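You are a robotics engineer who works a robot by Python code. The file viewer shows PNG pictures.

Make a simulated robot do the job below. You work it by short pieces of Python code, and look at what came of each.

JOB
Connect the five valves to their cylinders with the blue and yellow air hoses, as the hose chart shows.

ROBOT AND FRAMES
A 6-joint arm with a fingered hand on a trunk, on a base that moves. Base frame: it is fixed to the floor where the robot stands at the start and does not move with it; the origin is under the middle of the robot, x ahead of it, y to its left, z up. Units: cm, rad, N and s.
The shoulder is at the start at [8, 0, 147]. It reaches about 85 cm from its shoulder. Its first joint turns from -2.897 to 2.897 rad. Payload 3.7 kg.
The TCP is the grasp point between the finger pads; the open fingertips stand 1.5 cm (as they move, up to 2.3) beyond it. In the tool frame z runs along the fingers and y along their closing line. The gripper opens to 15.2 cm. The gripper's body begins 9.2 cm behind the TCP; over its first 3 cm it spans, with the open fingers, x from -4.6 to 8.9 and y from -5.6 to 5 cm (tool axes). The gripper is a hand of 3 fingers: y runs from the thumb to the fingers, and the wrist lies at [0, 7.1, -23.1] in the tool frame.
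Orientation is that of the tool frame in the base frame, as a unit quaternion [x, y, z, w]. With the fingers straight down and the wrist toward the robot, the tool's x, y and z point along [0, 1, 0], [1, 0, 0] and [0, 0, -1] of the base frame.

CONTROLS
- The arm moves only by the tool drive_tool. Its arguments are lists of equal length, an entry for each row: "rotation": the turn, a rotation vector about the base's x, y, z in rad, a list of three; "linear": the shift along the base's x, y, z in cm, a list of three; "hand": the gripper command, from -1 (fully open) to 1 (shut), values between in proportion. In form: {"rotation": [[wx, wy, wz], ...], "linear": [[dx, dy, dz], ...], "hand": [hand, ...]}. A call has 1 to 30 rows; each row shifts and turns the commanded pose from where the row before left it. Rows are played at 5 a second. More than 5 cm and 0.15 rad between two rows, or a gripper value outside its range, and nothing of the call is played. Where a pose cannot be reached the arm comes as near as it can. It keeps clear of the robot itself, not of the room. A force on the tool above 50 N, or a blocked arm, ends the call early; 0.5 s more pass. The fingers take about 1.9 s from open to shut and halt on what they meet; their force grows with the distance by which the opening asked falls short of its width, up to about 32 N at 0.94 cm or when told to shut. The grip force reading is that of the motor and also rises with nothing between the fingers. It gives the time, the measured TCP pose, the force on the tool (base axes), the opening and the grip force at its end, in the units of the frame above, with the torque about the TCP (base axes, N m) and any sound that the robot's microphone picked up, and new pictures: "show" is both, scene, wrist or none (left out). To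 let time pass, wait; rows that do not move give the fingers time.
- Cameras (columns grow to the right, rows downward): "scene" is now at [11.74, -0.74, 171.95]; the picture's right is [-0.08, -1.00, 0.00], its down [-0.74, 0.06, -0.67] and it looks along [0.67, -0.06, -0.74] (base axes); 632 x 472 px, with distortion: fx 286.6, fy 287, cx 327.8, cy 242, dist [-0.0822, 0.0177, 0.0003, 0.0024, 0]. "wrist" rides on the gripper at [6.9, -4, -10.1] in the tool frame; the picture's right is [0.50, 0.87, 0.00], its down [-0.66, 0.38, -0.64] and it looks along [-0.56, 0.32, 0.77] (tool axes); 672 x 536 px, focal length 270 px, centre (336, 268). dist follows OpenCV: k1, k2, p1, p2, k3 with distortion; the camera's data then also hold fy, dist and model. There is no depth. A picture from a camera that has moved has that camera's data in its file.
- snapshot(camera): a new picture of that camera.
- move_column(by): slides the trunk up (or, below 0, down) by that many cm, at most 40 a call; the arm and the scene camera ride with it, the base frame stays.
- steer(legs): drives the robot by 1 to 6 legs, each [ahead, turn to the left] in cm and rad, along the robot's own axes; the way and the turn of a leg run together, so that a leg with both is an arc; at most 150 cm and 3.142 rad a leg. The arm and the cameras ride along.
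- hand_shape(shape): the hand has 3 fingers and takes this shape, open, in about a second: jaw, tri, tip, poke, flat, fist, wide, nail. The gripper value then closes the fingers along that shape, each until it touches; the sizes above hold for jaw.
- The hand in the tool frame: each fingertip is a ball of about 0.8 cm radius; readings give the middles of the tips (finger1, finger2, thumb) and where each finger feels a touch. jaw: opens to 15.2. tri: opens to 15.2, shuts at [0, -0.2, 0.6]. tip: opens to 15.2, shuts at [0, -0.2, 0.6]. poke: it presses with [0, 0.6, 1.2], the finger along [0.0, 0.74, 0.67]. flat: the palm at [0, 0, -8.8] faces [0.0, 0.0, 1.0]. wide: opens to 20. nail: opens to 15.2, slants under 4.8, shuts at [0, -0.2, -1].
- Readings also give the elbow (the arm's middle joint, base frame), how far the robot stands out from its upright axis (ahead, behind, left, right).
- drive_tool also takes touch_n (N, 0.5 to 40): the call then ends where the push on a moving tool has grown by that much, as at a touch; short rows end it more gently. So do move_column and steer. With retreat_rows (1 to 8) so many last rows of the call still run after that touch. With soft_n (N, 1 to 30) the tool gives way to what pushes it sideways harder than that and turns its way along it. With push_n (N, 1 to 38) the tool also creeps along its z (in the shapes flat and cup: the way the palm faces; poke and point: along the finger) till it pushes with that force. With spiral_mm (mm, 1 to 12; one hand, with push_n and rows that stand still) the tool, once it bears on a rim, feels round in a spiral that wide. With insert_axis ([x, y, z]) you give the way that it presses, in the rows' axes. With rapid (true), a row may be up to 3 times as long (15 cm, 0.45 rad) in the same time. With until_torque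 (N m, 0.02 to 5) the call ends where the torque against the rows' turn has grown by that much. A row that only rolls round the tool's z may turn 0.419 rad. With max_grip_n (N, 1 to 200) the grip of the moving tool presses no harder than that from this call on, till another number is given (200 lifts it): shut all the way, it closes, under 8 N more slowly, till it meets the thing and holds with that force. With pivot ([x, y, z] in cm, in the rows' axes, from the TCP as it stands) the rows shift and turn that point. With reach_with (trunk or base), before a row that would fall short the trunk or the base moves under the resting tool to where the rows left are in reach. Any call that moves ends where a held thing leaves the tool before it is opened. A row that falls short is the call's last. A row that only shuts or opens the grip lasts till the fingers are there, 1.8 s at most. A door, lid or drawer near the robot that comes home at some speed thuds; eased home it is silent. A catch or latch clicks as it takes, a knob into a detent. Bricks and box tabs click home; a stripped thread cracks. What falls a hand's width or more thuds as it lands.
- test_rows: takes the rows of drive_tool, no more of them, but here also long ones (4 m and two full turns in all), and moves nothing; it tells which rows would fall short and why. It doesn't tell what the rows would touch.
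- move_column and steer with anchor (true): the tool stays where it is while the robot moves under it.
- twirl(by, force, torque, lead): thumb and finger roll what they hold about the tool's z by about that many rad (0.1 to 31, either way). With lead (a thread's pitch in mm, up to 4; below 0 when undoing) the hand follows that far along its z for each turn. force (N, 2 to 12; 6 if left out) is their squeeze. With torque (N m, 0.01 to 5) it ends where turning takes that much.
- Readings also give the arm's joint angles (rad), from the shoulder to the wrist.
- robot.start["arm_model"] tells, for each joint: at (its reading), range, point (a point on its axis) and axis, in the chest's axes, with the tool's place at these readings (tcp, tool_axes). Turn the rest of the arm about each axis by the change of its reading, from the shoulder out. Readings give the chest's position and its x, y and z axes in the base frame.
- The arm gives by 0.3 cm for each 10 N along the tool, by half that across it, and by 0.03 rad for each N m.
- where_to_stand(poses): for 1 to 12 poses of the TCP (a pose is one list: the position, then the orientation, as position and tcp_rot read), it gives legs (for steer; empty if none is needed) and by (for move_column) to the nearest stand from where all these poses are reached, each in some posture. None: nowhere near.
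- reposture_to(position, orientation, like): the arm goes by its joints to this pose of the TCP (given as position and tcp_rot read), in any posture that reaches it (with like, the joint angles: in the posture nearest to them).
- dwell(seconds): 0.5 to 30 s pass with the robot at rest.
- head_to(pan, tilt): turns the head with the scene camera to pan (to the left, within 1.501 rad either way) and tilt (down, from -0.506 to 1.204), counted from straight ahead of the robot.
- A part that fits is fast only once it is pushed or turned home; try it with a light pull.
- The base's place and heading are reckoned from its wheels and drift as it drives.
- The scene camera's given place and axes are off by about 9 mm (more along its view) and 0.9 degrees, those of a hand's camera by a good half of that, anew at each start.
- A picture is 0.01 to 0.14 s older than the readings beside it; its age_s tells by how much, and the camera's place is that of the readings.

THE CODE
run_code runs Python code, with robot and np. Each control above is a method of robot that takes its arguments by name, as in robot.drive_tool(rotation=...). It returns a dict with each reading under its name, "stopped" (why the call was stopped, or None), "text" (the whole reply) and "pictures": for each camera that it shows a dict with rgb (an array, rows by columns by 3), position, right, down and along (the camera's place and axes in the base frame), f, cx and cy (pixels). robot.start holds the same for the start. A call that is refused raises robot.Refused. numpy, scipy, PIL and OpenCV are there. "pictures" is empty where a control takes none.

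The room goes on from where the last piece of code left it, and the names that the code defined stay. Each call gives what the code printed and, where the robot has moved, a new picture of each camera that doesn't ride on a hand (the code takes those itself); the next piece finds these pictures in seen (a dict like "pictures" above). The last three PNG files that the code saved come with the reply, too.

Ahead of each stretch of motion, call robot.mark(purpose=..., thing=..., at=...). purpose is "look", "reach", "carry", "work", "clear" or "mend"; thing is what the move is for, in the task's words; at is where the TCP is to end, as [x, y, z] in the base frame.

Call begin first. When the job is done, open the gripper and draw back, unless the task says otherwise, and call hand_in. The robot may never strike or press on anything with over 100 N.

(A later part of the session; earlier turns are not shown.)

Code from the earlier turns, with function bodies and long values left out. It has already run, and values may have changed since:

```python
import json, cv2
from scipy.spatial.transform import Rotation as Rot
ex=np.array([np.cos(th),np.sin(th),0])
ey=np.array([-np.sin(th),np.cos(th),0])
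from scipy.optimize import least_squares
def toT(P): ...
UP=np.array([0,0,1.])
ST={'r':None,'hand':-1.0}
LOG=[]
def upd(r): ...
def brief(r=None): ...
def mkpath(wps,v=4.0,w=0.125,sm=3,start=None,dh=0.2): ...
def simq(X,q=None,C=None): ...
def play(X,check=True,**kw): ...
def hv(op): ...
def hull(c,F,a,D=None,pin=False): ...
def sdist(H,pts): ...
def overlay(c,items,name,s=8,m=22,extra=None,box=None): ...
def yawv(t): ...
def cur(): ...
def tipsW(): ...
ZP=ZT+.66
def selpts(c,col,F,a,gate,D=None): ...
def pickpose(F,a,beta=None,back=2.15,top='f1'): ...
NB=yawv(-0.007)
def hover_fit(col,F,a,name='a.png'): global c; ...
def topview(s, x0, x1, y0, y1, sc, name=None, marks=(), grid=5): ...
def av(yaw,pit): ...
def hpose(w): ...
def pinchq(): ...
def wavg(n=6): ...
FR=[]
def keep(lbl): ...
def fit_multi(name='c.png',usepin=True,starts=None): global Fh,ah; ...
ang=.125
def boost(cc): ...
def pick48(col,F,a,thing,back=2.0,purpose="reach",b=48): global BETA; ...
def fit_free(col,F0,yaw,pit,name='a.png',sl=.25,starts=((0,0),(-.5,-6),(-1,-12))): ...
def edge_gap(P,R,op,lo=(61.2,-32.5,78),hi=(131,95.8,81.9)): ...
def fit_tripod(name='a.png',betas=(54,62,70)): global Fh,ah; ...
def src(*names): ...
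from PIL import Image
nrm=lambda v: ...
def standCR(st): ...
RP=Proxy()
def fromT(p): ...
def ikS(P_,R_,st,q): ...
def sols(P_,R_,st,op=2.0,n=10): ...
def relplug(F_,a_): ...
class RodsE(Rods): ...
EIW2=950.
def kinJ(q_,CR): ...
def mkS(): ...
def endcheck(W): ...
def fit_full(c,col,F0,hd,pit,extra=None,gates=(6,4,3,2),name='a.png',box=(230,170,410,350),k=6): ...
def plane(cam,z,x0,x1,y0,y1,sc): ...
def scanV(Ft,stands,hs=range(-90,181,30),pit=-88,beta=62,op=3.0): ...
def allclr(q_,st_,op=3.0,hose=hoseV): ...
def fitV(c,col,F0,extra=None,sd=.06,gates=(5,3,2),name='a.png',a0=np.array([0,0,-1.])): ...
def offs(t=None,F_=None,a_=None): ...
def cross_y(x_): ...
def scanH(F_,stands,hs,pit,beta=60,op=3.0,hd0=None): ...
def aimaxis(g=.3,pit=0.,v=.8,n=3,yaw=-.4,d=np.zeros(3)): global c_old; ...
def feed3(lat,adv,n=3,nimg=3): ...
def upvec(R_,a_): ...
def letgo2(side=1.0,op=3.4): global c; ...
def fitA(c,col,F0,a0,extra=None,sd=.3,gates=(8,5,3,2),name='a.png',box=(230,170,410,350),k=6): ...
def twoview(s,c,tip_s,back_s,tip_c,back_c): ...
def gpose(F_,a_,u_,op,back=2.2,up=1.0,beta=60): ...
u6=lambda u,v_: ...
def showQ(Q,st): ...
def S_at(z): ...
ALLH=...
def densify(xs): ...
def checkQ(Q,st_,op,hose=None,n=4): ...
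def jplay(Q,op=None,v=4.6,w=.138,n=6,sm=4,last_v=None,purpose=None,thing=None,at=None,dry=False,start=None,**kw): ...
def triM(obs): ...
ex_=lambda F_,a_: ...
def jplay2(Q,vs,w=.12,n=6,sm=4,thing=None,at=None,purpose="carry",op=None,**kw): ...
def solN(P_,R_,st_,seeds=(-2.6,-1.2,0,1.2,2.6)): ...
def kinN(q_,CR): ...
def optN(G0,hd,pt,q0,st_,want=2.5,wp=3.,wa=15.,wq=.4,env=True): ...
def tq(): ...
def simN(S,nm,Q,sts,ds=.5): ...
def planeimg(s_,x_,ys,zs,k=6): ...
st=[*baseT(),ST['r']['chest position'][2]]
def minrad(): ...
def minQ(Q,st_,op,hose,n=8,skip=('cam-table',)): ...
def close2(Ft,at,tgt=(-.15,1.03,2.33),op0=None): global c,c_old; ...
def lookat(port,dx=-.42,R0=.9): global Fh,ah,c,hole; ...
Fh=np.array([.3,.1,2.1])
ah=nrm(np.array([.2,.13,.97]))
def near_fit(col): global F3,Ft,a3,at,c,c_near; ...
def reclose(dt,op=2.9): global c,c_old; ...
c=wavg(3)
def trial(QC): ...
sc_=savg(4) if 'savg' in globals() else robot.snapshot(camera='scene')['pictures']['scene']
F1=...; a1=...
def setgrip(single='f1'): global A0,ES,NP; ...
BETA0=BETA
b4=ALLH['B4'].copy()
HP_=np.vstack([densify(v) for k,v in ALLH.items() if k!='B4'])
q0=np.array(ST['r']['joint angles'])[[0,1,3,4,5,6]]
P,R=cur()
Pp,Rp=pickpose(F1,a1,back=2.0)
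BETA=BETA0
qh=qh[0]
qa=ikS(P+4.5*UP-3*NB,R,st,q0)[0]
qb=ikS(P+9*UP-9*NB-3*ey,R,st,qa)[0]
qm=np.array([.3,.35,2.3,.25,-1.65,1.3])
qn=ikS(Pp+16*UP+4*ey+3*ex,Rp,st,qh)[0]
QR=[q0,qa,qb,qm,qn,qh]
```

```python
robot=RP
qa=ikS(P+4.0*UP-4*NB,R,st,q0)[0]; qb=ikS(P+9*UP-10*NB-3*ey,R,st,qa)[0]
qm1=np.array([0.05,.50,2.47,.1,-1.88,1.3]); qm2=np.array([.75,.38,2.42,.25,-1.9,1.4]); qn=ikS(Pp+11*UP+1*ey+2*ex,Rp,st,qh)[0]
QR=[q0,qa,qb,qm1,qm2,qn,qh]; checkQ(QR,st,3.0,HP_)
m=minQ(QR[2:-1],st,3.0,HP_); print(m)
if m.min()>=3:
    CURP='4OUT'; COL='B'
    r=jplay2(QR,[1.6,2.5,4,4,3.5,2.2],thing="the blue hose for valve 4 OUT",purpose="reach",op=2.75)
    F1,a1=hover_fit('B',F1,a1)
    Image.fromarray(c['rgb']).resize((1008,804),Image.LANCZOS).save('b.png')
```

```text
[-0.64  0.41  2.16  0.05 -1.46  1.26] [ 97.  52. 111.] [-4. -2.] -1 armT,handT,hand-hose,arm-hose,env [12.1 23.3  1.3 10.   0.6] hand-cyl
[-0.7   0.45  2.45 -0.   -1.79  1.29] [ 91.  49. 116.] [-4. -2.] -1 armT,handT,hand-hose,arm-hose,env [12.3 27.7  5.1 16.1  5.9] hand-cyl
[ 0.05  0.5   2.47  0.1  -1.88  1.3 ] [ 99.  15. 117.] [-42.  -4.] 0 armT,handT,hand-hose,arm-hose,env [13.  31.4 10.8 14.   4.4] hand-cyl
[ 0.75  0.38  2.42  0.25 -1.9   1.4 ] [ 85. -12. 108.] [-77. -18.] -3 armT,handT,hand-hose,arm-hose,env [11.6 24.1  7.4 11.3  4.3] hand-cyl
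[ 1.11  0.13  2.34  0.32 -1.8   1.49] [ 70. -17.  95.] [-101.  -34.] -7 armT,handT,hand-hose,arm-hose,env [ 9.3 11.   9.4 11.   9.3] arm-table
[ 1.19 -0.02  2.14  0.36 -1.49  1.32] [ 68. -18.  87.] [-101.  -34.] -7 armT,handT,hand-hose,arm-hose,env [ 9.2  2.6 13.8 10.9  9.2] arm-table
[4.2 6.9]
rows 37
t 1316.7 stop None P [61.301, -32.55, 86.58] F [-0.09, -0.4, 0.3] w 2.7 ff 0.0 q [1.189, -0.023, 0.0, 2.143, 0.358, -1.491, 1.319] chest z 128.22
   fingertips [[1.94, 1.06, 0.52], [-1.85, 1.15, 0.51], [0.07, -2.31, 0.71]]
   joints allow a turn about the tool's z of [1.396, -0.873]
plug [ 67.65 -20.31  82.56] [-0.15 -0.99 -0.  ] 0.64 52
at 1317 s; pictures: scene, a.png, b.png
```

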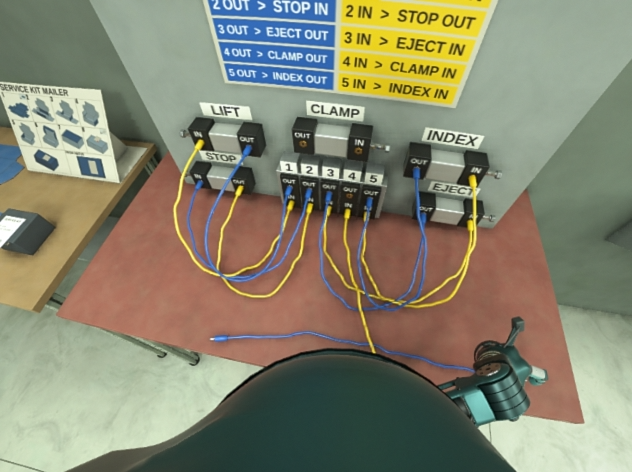

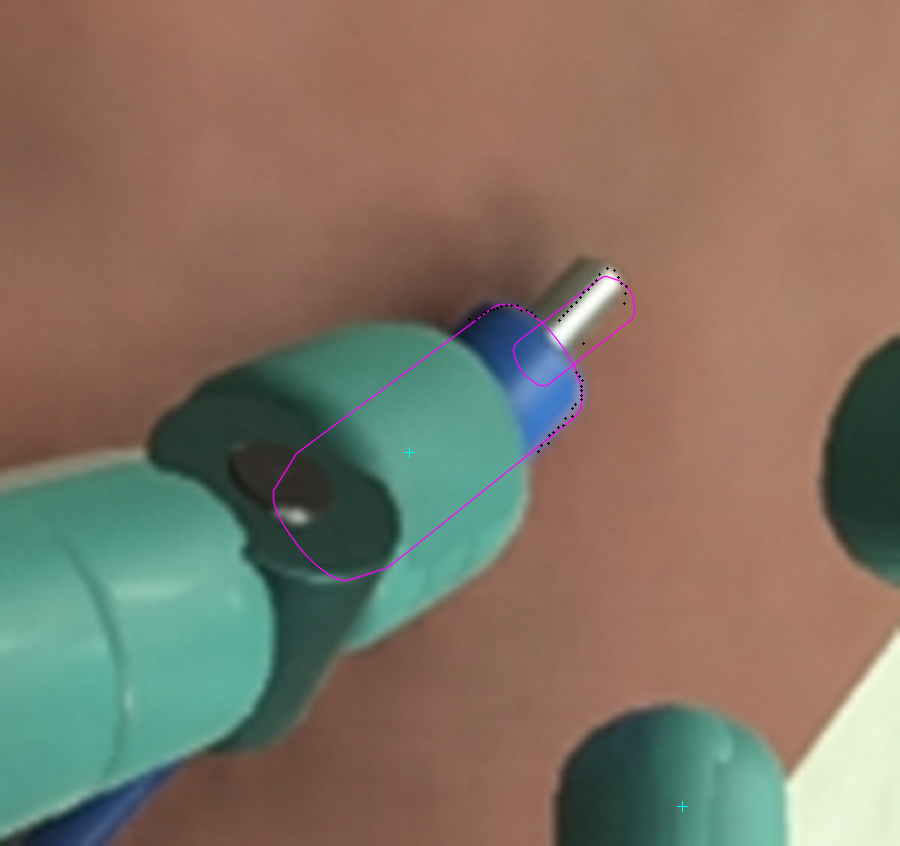

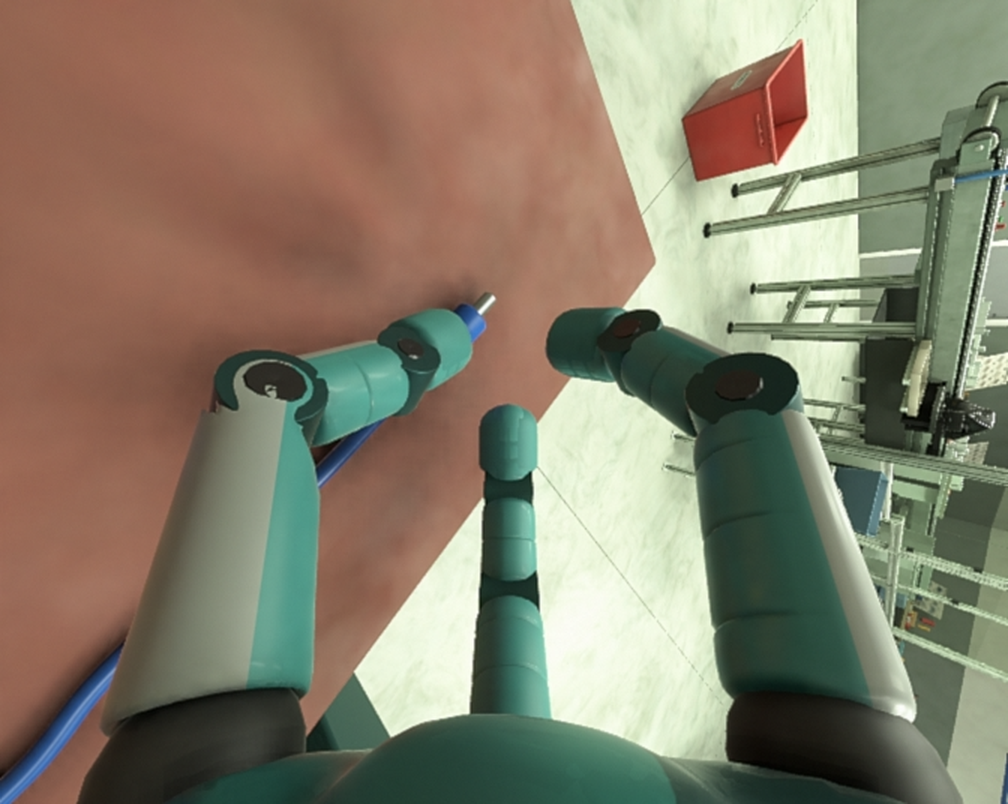

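```python
robot=RP
def onz(c_,px,z):
    d=np.array(c_['along'])+np.array(c_['right'])*(px[0]-c_['cx'])/c_['f']+np.array(c_['down'])*(px[1]-c_['cy'])/c_['f']; p=np.array(c_['position']); return p+d*(z-p[2])/d[2]
f_=lambda p:((p[0]+.5)/1.5-.5,(p[1]+.5)/1.5-.5)
for nm_,p_,z_ in (('pin',(489,299),ZP),('hose',(350,447),82.25),('hose',(324,472),82.25),('hose',(100,677),82.25),('corner',(655,263),81.9),('edge',(571,0),81.9),('front',(358,672),81.9)):
    print(nm_,toT(onz(c,f_(p_),z_)))
def fit_yaw(c,col,F,yaw,sy=.03):
    t=toT(F); v=np.array([t[0],t[1],np.radians(yaw)]); un=lambda v:(fromT([v[0],v[1],ZP]),yawv(v[2]))
    for g in (5,3,2):
        q=selpts(c,col,*un(v),g)
        v=least_squares(lambda v:np.r_[sdist(hull(c,*un(v))[1],q),(v[2]-np.radians(yaw))/sy*3],v,loss='soft_l1',f_scale=.5).x
    return *un(v),q
F1,a1,q=fit_yaw(c,'B',F1,-91); print(toT(F1),ang(toT(a1)))
overlay(c,[(F1,a1,q)],'a.png',6,45,extra=[[t] for t in tipsW()]); print(toT(tipsW()))
```

```text
pin [ 67.72 -21.4   82.56]
hose [ 67.58 -13.76  82.25]
hose [ 67.64 -12.64  82.25]
hose [68.26 -5.53 82.25]
corner [ 61.22 -33.09  81.9 ]
edge [ 74.09 -33.45  81.9 ]
front [60.84 -7.74 81.9 ]
[ 67.7  -20.32  82.56] [-91.06  -0.  ]
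[[ 67.11 -19.63  87.84]
 [ 65.13 -17.46  85.45]
 [ 69.08 -17.55  85.25]]
at 1317 s; pictures: a.png
```

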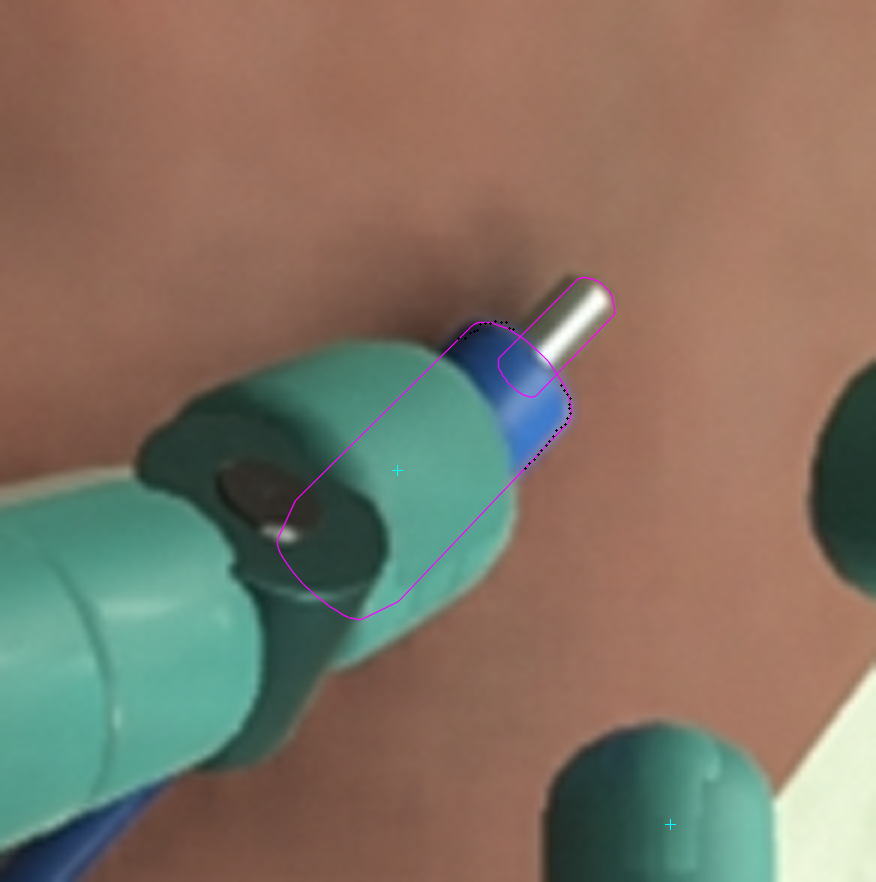

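```python
robot=RP
F1,a1,q=fit_yaw(c,'B',F1,-89); print(toT(F1),ang(toT(a1)))
pick48('B',F1,a1,"the blue hose for valve 4 OUT")
tq()
```

```text
[ 67.71 -20.32  82.56] [-89.07   0.  ]
t 1318.6 stop None P [61.663, -33.465, 83.84] F [0.01, -0.8, 6.4] w 2.04 ff 8.6 q [1.182, -0.033, 0.0, 2.037, 0.368, -1.37, 1.272] chest z 128.18
   mean force [0.73, -1.12, 6.79]
   fingertips [[0.62, 0.43, 0.06], [-1.2, 0.77, 0.44], [-0.04, -1.45, 0.35]]
   touch [None, [-0.98, 0.23, 0.51], [-0.37, -1.15, 0.82]]
   joints allow a turn about the tool's z of [1.222, -1.222]
tips [[67.69, -19.04, 84.36], [66.48, -18.41, 83.05], [68.98, -18.24, 83.04]]
inhand F [0.27 0.26 2.17] a [0.54 0.35 0.77] beta 50.3 lat -2.0 d [1.65 1.29 1.29] back [1.37 1.94 2.16] n 48 34 rms 0.24
d23 2.51 offset(touch) -0.25 offset(fit) -0.31 top 0.75 False
rad [0.75 1.43 1.45] dir [None, [0.22, -0.54, 0.07], [-0.33, 0.3, 0.47]] ff 8.6
at 1319 s; pictures: scene, c.png
```

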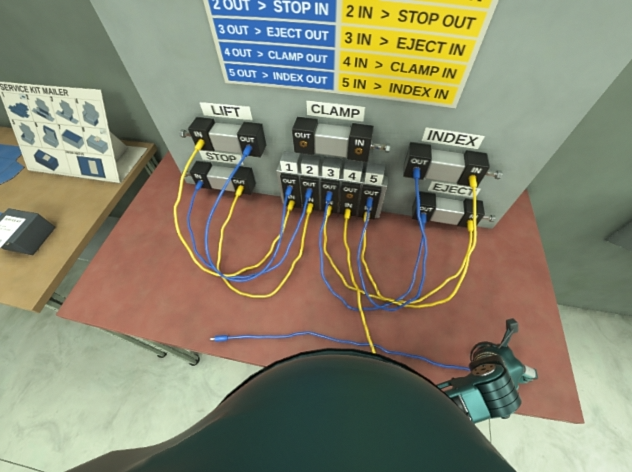

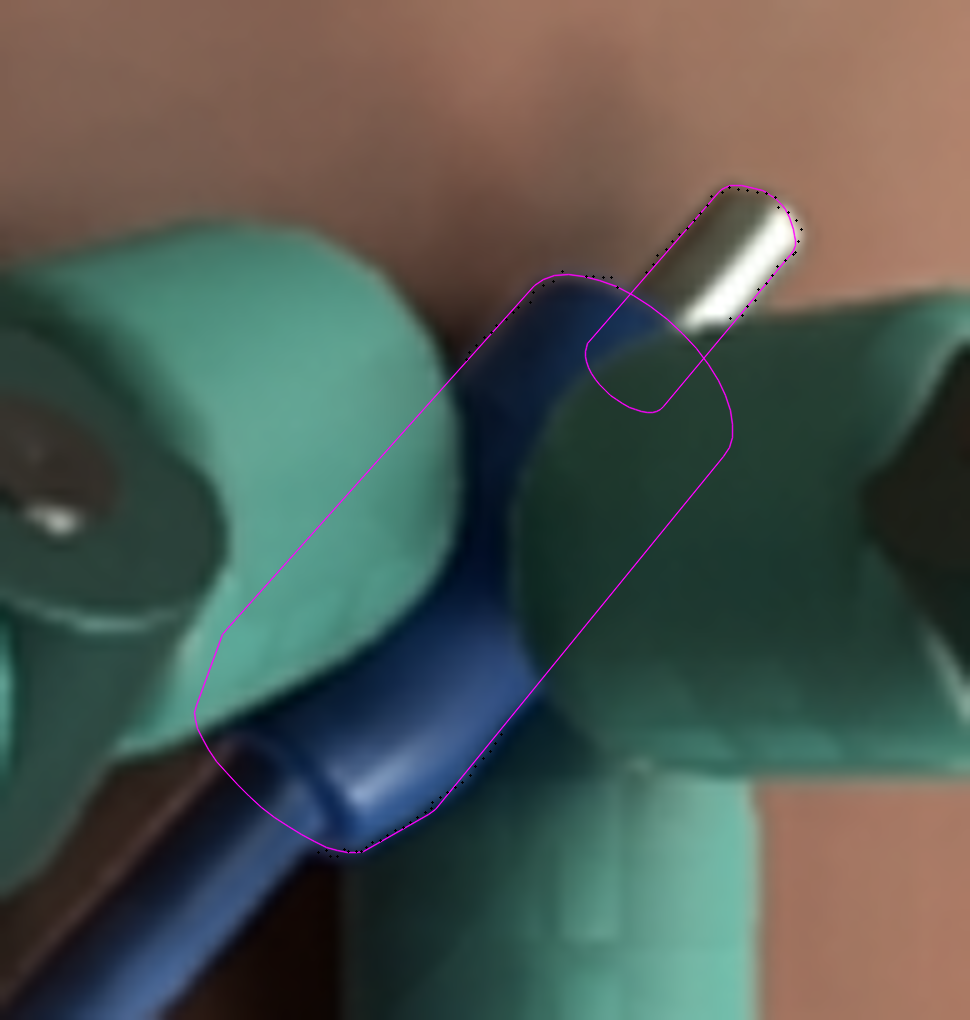

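```python
robot=RP
P,R=cur(); Fw=toT(P+R@Fh); aw=ang(toT(R@ah)); print(Fw,aw)
G_,a_,ro0=kinJ(np.array(ST['r']['joint angles'])[[0,1,3,4,5,6]],standCR(st)); print(ro0)
def fp(F_,hd,pt,ro=0): return hpose(np.r_[np.array(F_)-2*av(hd,pt),hd,pt,ro])
WPs=[(P+.55*UP,R,None,.3),(*fp((67.2,-28,Fw[2]+.45),-90,aw[1],ro0),None,1.8),(*fp((66.9,-35.5,Fw[2]+.4),-90,aw[1]-1,ro0),None,1.8),(*fp((66.7,-39,82.0),-90,-9,0),None,1.4),(*fp((66.6,-41.1,79.7),-90,-18,0),None,1.0)]
X=mkpath(WPs,sm=2,w=.08)
gaps=[edge_gap(x[:3],Rot.from_quat(x[3:7]).as_matrix(),1.3,lo=(61.2,-33.3,78))[0] for x in X]; print(np.round(gaps,1), len(X))
print(sols(*WPs[-1][:2],st), ang(toT(WPs[-1][1][:,2])))
qs,es=simq(X); print(es.max(), qs[-1].round(2))
assert es.max()<.1 and min(gaps[3:])>-.3
robot.mark(purpose="carry",thing="the blue plug, out over the table's edge for a three-finger grip",at=X[-1,:3].tolist())
r=play(X,max_grip_n=4); brief(); tq(); c=wavg(4); c_old=c
fit_multi('a.png',starts=[(Fh,ah)]); pinchq(); P,R=cur(); print(toT(P+R@Fh),ang(toT(R@ah)))
Image.fromarray(c['rgb']).resize((1008,804),Image.LANCZOS).save('b.png')
```

```text
[ 67.68 -20.37  82.67] [-91.28  -1.81]
-1.520643755059639
[0.1 0.2 0.5 0.6 0.6 0.6 0.6 0.6 0.5 0.5 0.5 0.5 0.6 0.8 1.1 1.2 1.2 1.4 1.5] 19
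[([1.44, 0.78, 0.77, 0.61, -1.32, 0.95], 10.7)] [-85.11 -57.6 ]
0.0008820896547286827 [ 1.44  0.78  0.77  0.61 -1.32  0.96]
t 1322.7 stop None P [55.807, -53.537, 80.92] F [-0.09, -0.8, 0.3] w 1.74 ff 3.2 q [1.442, 0.791, 0.0, 0.745, 0.613, -1.314, 0.951] chest z 128.14
   fingertips [[1.1, 0.57, 0.39], [-1.35, 0.7, 0.53], [0.0, -1.56, 0.44]]
   touch [None, [-1.13, 0.02, 0.61], [-0.45, -1.09, 0.53]]
   joints allow a turn about the tool's z of [1.571, -0.524]
rad [1.24 1.52 1.56] dir [None, [0.22, -0.68, 0.08], [-0.45, 0.47, 0.09]] ff 3.2
inhand F [-0.09  0.14  2.42] a [0.35 0.32 0.88] beta 62.2 lat -5.8 d [2.05 1.32 1.32] back [1.23 1.93 2.26] n 56 8 rms 0.47
d23 2.63 offset(touch) -0.17 offset(fit) -0.2 top 1.24 False
[ 66.49 -40.79  78.9 ] [-94.   -30.52]
at 1323 s; pictures: scene, a.png, b.png
```

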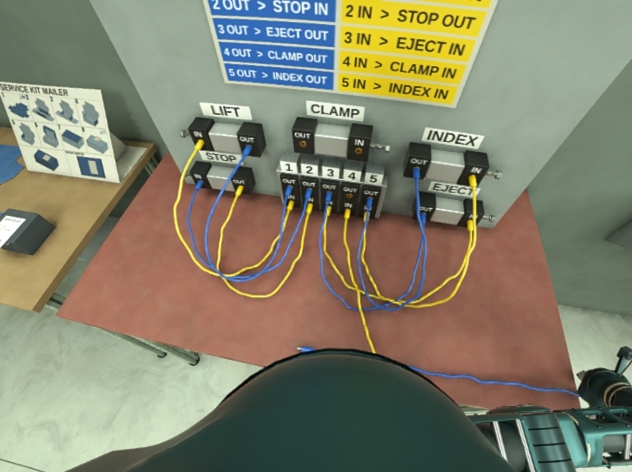

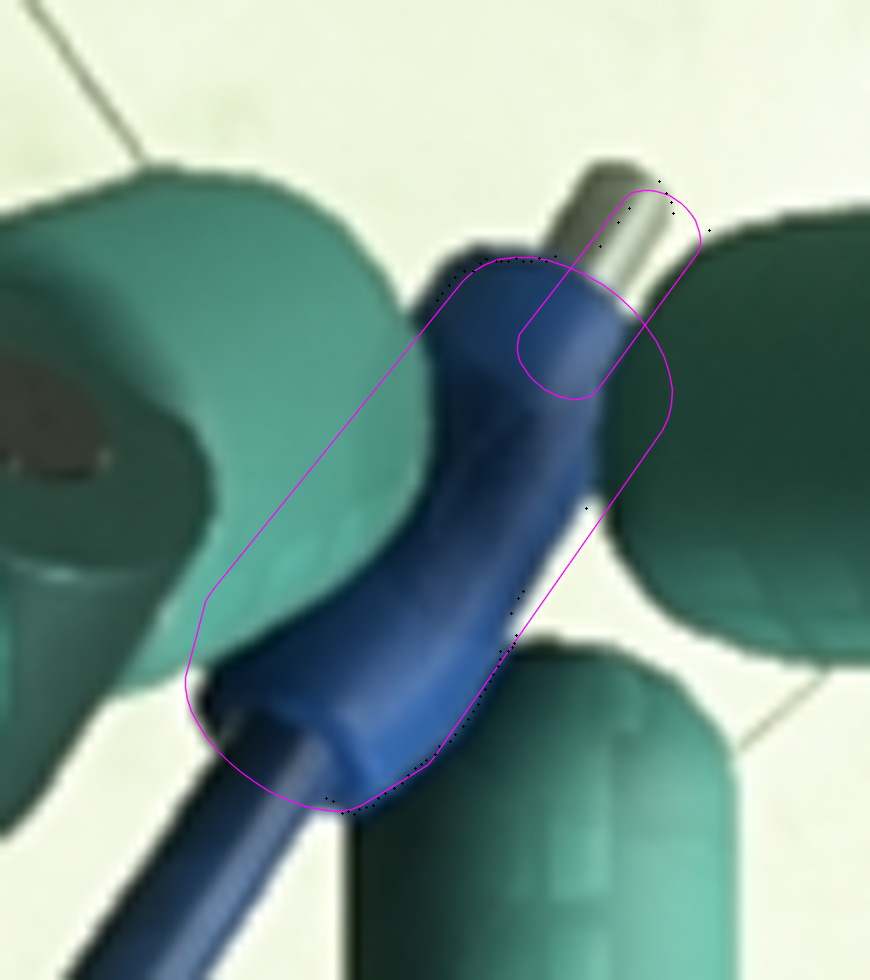

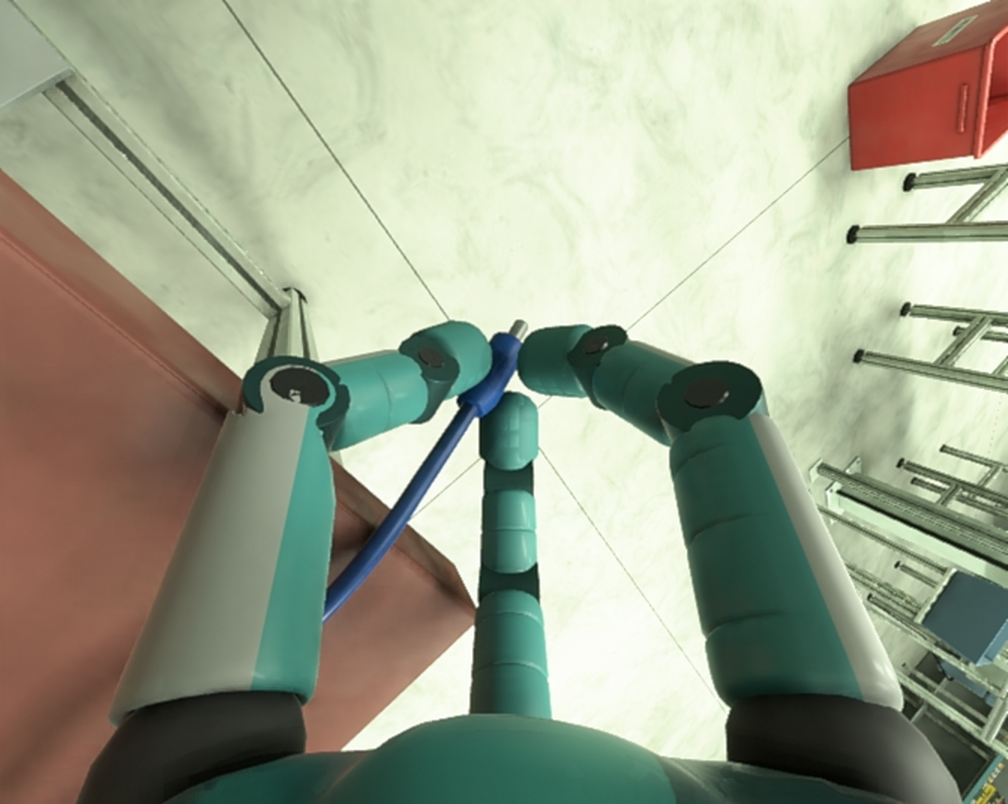

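```python
robot=RP
fit_multi(None,starts=[(np.array([-.25,.0,2.45]),nrm(np.array([.27,.22,.94])))]); P,R=cur(); Fw,aw=P+R@Fh,R@ah; print(toT(Fw),ang(toT(aw)))
u_=upvec(R,aw); d=-.85*u_+.05*aw
print(sols(P+d,R,st), edge_gap(P+d,R,3.3,lo=(61.2,-33.3,78)))
robot.mark(purpose="reach",thing="three-finger grip on the blue plug",at=(P+d).tolist())
r=upd(robot.drive_tool(rotation=[[0,0,0]]*5,linear=[[0,0,0],(d*.2).tolist(),(d*.5).tolist(),(d*.3).tolist(),[0,0,0]],hand=[hv(2.6),hv(3.3),hv(3.3),hv(3.3),hv(3.3)],max_grip_n=14)); ST['hand']=hv(3.3); brief()
c=wavg(5)
yw,pw=ang(toT(aw))
F3,a3=fit_free('B',Fw,yw,pw,name='a.png',starts=((0,0),(-.5,-6),(-1,-12),(.5,5),(1,10)))
Image.fromarray(boost(c)['rgb'][180:330,250:400].astype(np.uint8)).resize((900,900),Image.LANCZOS).save('b.png')
```

```text
inhand F [-0.09  0.14  2.42] a [0.35 0.32 0.88] beta 62.2 lat -5.8 d [2.05 1.32 1.32] back [1.23 1.93 2.26] n 56 8 rms 0.47
[ 66.49 -40.79  78.9 ] [-94.   -30.52]
[([1.44, 0.78, 0.74, 0.62, -1.3, 0.94], 9.6)] (np.float64(0.35), 22)
t 1324.4 stop None P [55.775, -53.388, 80.37] F [-0.76, -3.21, 5.1] w 3.41 ff 0.1 q [1.442, 0.782, 0.0, 0.742, 0.614, -1.306, 0.944] chest z 128.16
   fingertips [[2.1, 1.24, 0.6], [-2.14, 1.21, 0.59], [0.01, -2.55, 0.59]]
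   touch [None, [-5.61, 2.22, -4.41], [-0.74, -5.98, -3.91]]
   joints allow a turn about the tool's z of [1.571, -0.524]
plug [ 65.97 -41.25  78.1 ] [-86.55 -26.76] left -0.75 up 0.14 back 2.89 beta 58.5 128 143
at 1324 s; pictures: scene, a.png, b.png
```

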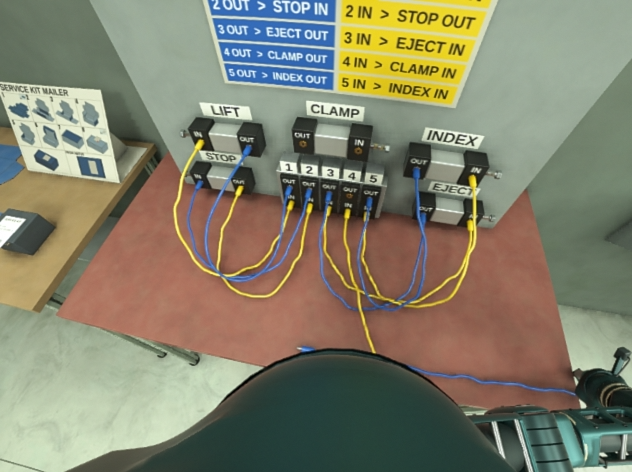

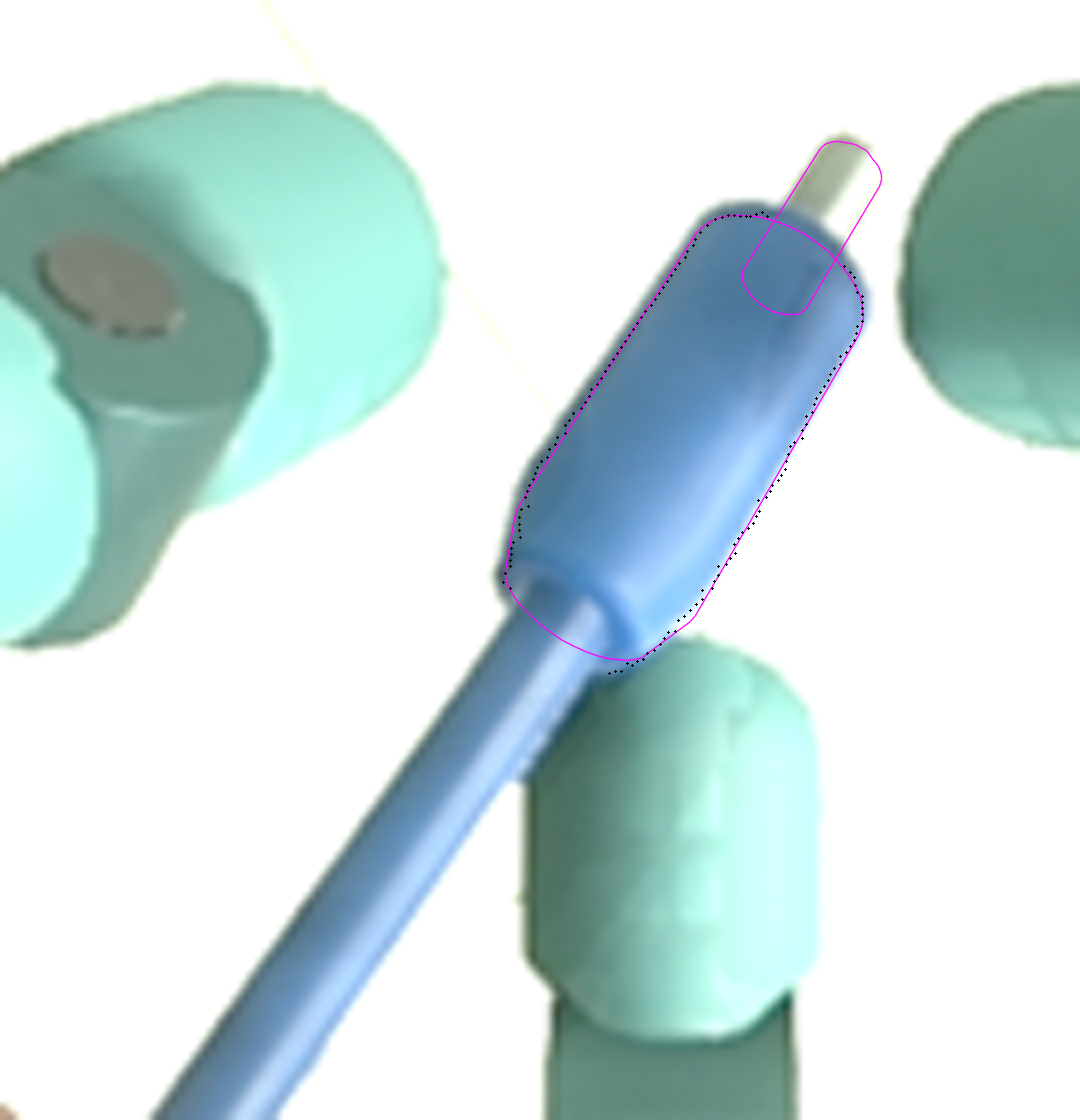

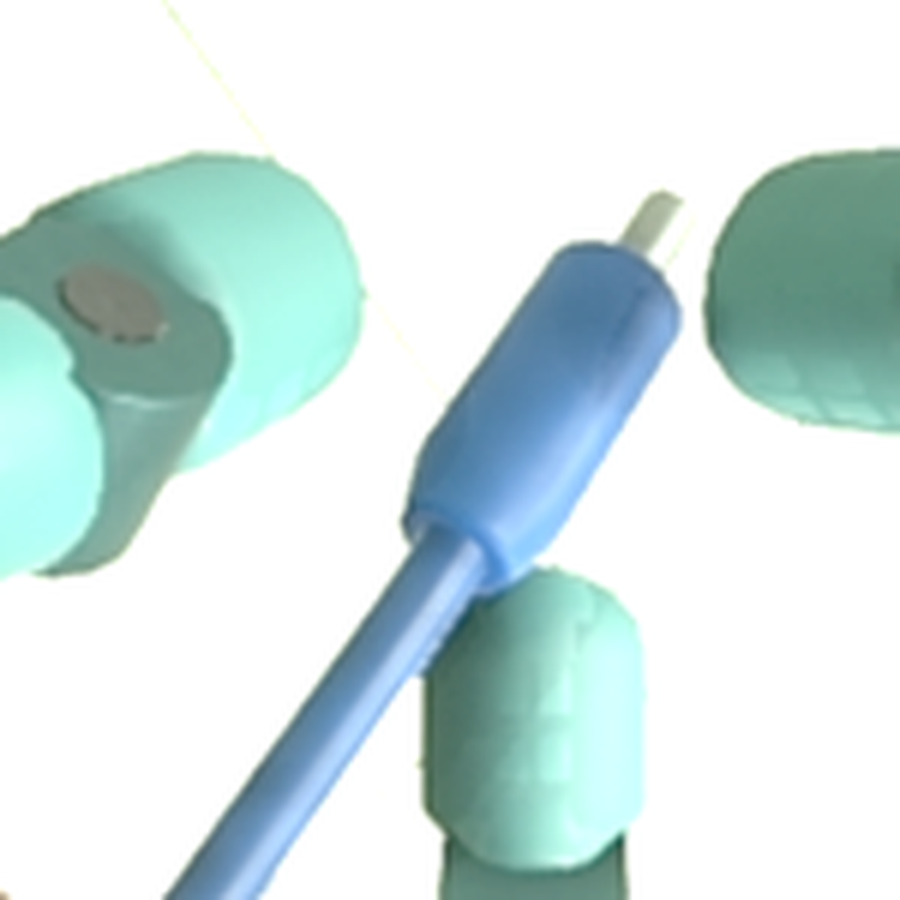

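```python
robot=RP
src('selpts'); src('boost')
for sl,x0 in ((.01,66.5),(.01,66.75)):
    F0_=fromT(np.array([x0,-40.8,78.8])); F3,a3=fit_free('B',F0_,-90,-33,name='a.png',sl=sl,starts=((0,0),(-.5,-6),(.5,5)))
    P,R=cur(); print('tool',(R.T@(F3-P)).round(2),(R.T@a3).round(2))
overlay(c,[(F3,a3)],'a.png',8,box=(255,195,390,335))
print(toT(tipsW()))
```

```text
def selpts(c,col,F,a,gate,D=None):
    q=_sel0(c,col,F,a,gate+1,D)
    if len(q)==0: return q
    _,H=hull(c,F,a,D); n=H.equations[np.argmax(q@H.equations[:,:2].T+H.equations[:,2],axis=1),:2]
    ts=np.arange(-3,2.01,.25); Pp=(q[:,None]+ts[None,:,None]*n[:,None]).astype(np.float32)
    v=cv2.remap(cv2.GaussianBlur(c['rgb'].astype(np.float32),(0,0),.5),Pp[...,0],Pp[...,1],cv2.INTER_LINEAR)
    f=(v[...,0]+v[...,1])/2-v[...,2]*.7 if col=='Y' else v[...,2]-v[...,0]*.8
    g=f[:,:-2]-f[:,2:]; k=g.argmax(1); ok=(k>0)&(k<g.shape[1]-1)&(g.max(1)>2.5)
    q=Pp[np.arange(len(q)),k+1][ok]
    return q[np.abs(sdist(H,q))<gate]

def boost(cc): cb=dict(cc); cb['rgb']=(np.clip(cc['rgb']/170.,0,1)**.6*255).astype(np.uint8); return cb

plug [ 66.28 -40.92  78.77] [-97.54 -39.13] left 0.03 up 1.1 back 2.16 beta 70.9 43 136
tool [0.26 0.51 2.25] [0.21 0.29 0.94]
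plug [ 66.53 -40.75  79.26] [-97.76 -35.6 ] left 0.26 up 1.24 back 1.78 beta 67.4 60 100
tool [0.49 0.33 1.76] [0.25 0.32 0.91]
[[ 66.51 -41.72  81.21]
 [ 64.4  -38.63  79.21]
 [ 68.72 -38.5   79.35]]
at 1324 s; pictures: a.png
```

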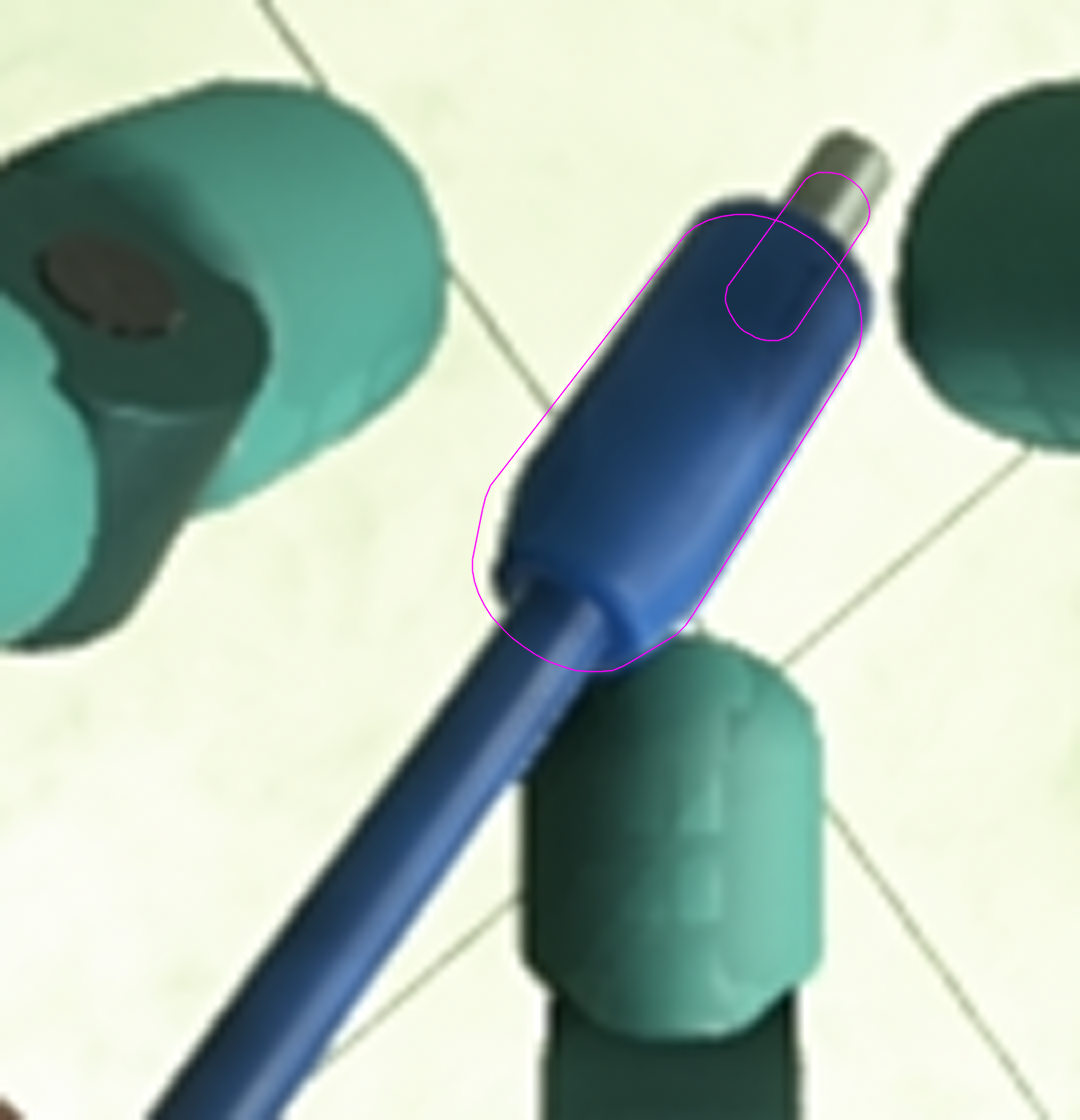

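```python
robot=RP
def lumedge(c_,F_,a_,pin=False,rng=3.,bg=190):
    H=hull(c_,F_,a_,pin=pin)[1] if pin else hull(c_,F_,a_)[1]; V=H.points[H.vertices]; pts=[];ns=[]
    for p0,p1 in zip(V,np.roll(V,-1,0)):
        L_=np.linalg.norm(p1-p0); k=max(int(L_/1.2),1 if np.random.rand()<L_/1.2 else 0)
        for t in (np.arange(k)+.5)/max(k,1): pts.append(p0+(p1-p0)*t); d=(p1-p0)/L_; ns.append([d[1],-d[0]])
    pts=np.array(pts); ns=np.array(ns); ns*=np.sign(((pts-V.mean(0))*ns).sum(1))[:,None]
    ts=np.arange(-rng,rng+.01,.2); Pp=(pts[:,None]+ts[None,:,None]*ns[:,None]).astype(np.float32)
    g=cv2.remap(c_['rgb'][...,0].astype(np.float32),Pp[...,0],Pp[...,1],cv2.INTER_CUBIC); out=[]
    for i in range(len(pts)):
        if g[i,-3:].mean()<bg or g[i,:3].mean()>130: continue
        h=(g[i,-3:].mean()+g[i].min())/2; j=np.where(g[i]<h)[0][-1]
        if j<len(ts)-1: out.append(pts[i]+ns[i]*(ts[j]+.2*(h-g[i,j])/(g[i,j+1]-g[i,j])))
    return np.array(out).reshape(-1,2)
def fitL(c_,F_,a_,yaw=None,sy=2.,it=3):
    v=np.r_[toT(F_),ang(toT(a_)),0.]; un=lambda v:(fromT(v[:3]),fromT(av(*v[3:5])))
    for k in range(it):
        q=lumedge(c_,*un(v)); qp=lumedge(c_,*un(v),pin=True)
        qp=qp[sdist(hull(c_,*un(v))[1],qp)>1.5] if len(qp) else qp; q=q[sdist(hull(c_,*un(v),pin=True)[1],q)>1.5]
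        o=least_squares(lambda v:np.r_[sdist(hull(c_,*un(v))[1],q)-v[5],sdist(hull(c_,*un(v),pin=True)[1],qp)-v[5],v[5]/.05,[] if yaw is None else [(v[3]-yaw)/sy]],v,loss='soft_l1',f_scale=.4); v=o.x
    print(v.round(2),len(q),len(qp),'rms',np.sqrt(np.mean(o.fun**2)).round(2)); return *un(v),np.r_[q,qp]
F3,a3,q=fitL(c,fromT(np.array([66.05,-41.2,78.3])),fromT(av(-88,-28)),yaw=-90); relplug(F3,a3)
overlay(c,[(F3,a3,q)],'a.png',8,box=(255,195,390,335))
b=c['rgb'].astype(int); m=(b[...,2]-b[...,0]>22)&(b[...,2]>b[...,1]+8)
for y in range(330,440,10):
    xs=np.where(m[y,150:340])[0]
    if len(xs): p=(xs.mean()+150,y); print(np.round(p),toT(onz(c,p,82.2)))
sc_=savg(4); topview(sc_,58,76,-36,10,20,'b.png',[],grid=2)
Image.fromarray(c['rgb']).resize((1008,804),Image.LANCZOS).save('c.png')
```

```text
[ 66.4  -41.05  78.84 -89.75 -29.67   0.  ] 90 12 rms 0.24
left -0.18 up 0.85 back 2.38 beta 61.3 skew -2.1
[286. 330.] [ 66.66 -35.75  82.2 ]
[278. 340.] [ 66.53 -35.31  82.2 ]
[271. 350.] [ 66.41 -34.86  82.2 ]
[264. 360.] [ 66.29 -34.41  82.2 ]
[256. 370.] [ 66.15 -33.97  82.2 ]
[248. 380.] [ 66.08 -33.49  82.2 ]
[238. 390.] [ 66.   -33.01  82.2 ]
[230. 400.] [ 65.93 -32.53  82.2 ]
[218. 410.] [ 65.92 -32.02  82.2 ]
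[212. 420.] [ 65.77 -31.59  82.2 ]
Traceback (most recent call last):
  File "code852", line 28, in <module>
    sc_=savg(4); topview(sc_,58,76,-36,10,20,'b.png',[],grid=2)
        ^^^^
NameError: name 'savg' is not defined
at 1324 s; pictures: a.png
```

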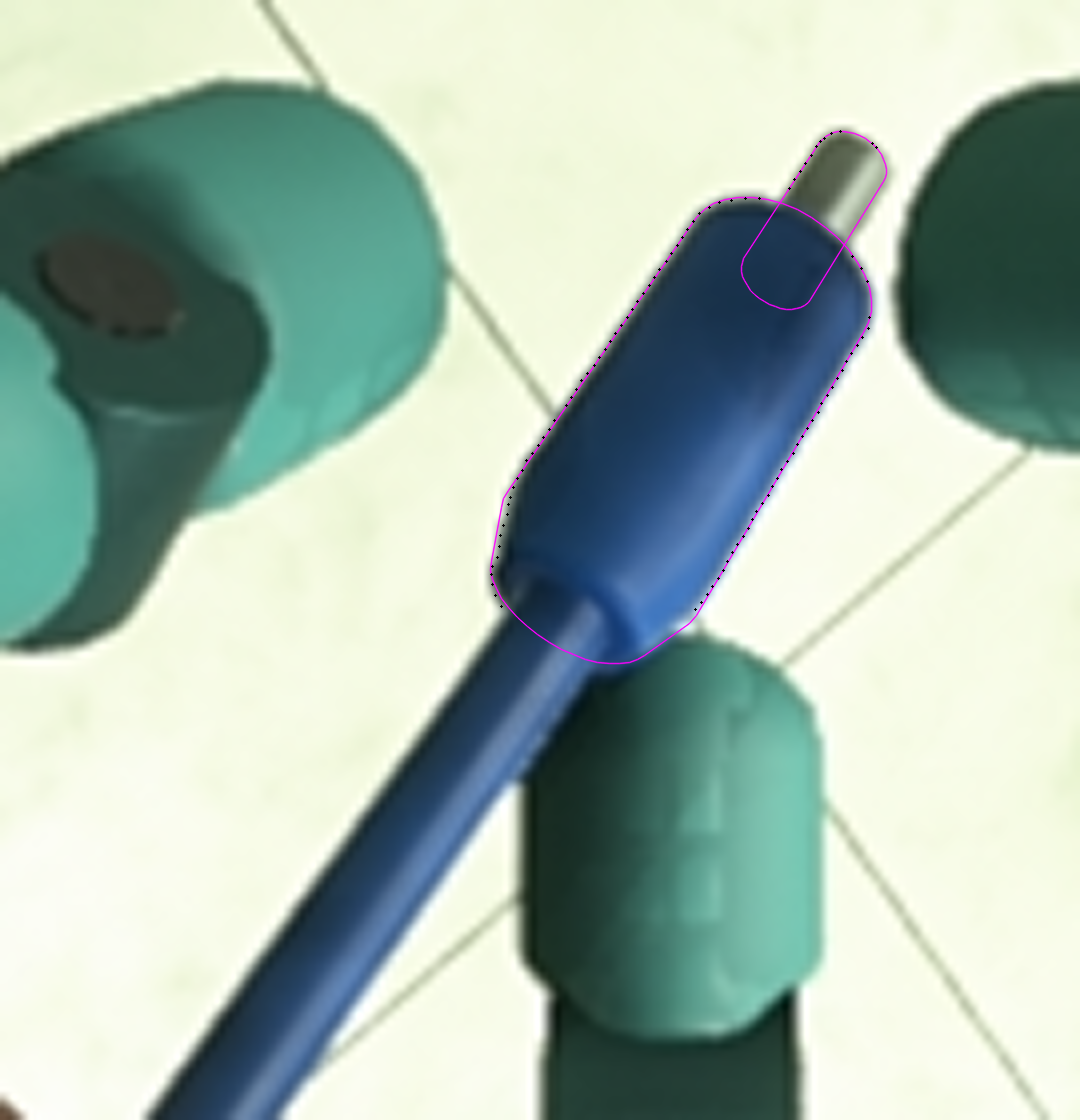

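```python
robot=RP
l_,u_,G=relplug(F3,a3); d=F3-G; shift=l_*(d@l_-.04+.08)+u_*(d@u_-1.22)+a3*(d@a3-2.2)+.18*u_; P,R=cur()
rv=np.radians(2.5)*l_; print('shift',toT(shift),'new z axis',ang(toT(Rot.from_rotvec(rv).as_matrix()@R[:,2])),ang(toT(R[:,2])),sols(P+shift,Rot.from_rotvec(rv).as_matrix()@R,st))
assert ang(toT(Rot.from_rotvec(rv).as_matrix()@R[:,2]))[1]<ang(toT(R[:,2]))[1]
robot.mark(purpose="reach",thing="three-finger grip on the blue plug",at=(P+shift).tolist())
r=upd(robot.drive_tool(rotation=[rv.tolist()]+[[0,0,0]]*4,linear=[(shift*.5).tolist(),(shift*.5).tolist()]+[[0,0,0]]*3,hand=[hv(2.9),hv(2.7),hv(2.3),hv(1.6),hv(1.6)],max_grip_n=14)); ST['hand']=hv(1.6); brief(); tq()
c=wavg(4); c_old=c; fit_tripod(betas=(56,64,72)); keep('tripod'); print(offs(),((Fh-np.array(ST['r']['fingertips']))@ah).round(2))
```

```text
left -0.18 up 0.85 back 2.38 beta 61.3 skew -2.1
shift [-0.14 -0.06 -0.25] new z axis [-84.88 -60.77] [-85.22 -58.28] [([1.45, 0.85, 0.6, 0.63, -1.29, 0.92], 10.0)]
t 1326.2 stop None P [55.714, -53.338, 79.98] F [0.14, -3.0, 2.0] w 2.21 ff 14.1 q [1.447, 0.838, 0.0, 0.623, 0.627, -1.29, 0.934] chest z 128.14
   mean force [-0.18, -2.3, 2.37]
   fingertips [[0.94, 0.61, 0.27], [-1.14, 0.71, 0.31], [0.1, -1.47, 0.38]]
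   touch [[0.59, 0.3, 0.63], [-0.62, 0.23, 0.18], [-0.09, -0.96, 0.39]]
   joints allow a turn about the tool's z of [1.571, -0.175]
rad [1.12 1.34 1.47] dir [[-0.35, -0.31, 0.36], [0.52, -0.48, -0.13], [-0.19, 0.51, 0.01]] ff 14.1
inhand F [0.39 0.34 2.18] a [0.28 0.25 0.93] beta 68.2 lat -4.5 d [1.28 1.31 1.32] back [1.54 2.06 2.2 ] n 47 8 rms 0.39
d23 2.51 offset(touch) 0.16 offset(fit) 0.39 top 1.12 True
world [ 66.39 -40.76  78.3 ] [-92.96 -39.09]
[0.39 0.73 0.81] [1.54 2.06 2.2 ]
at 1326 s; pictures: scene, a.png
```

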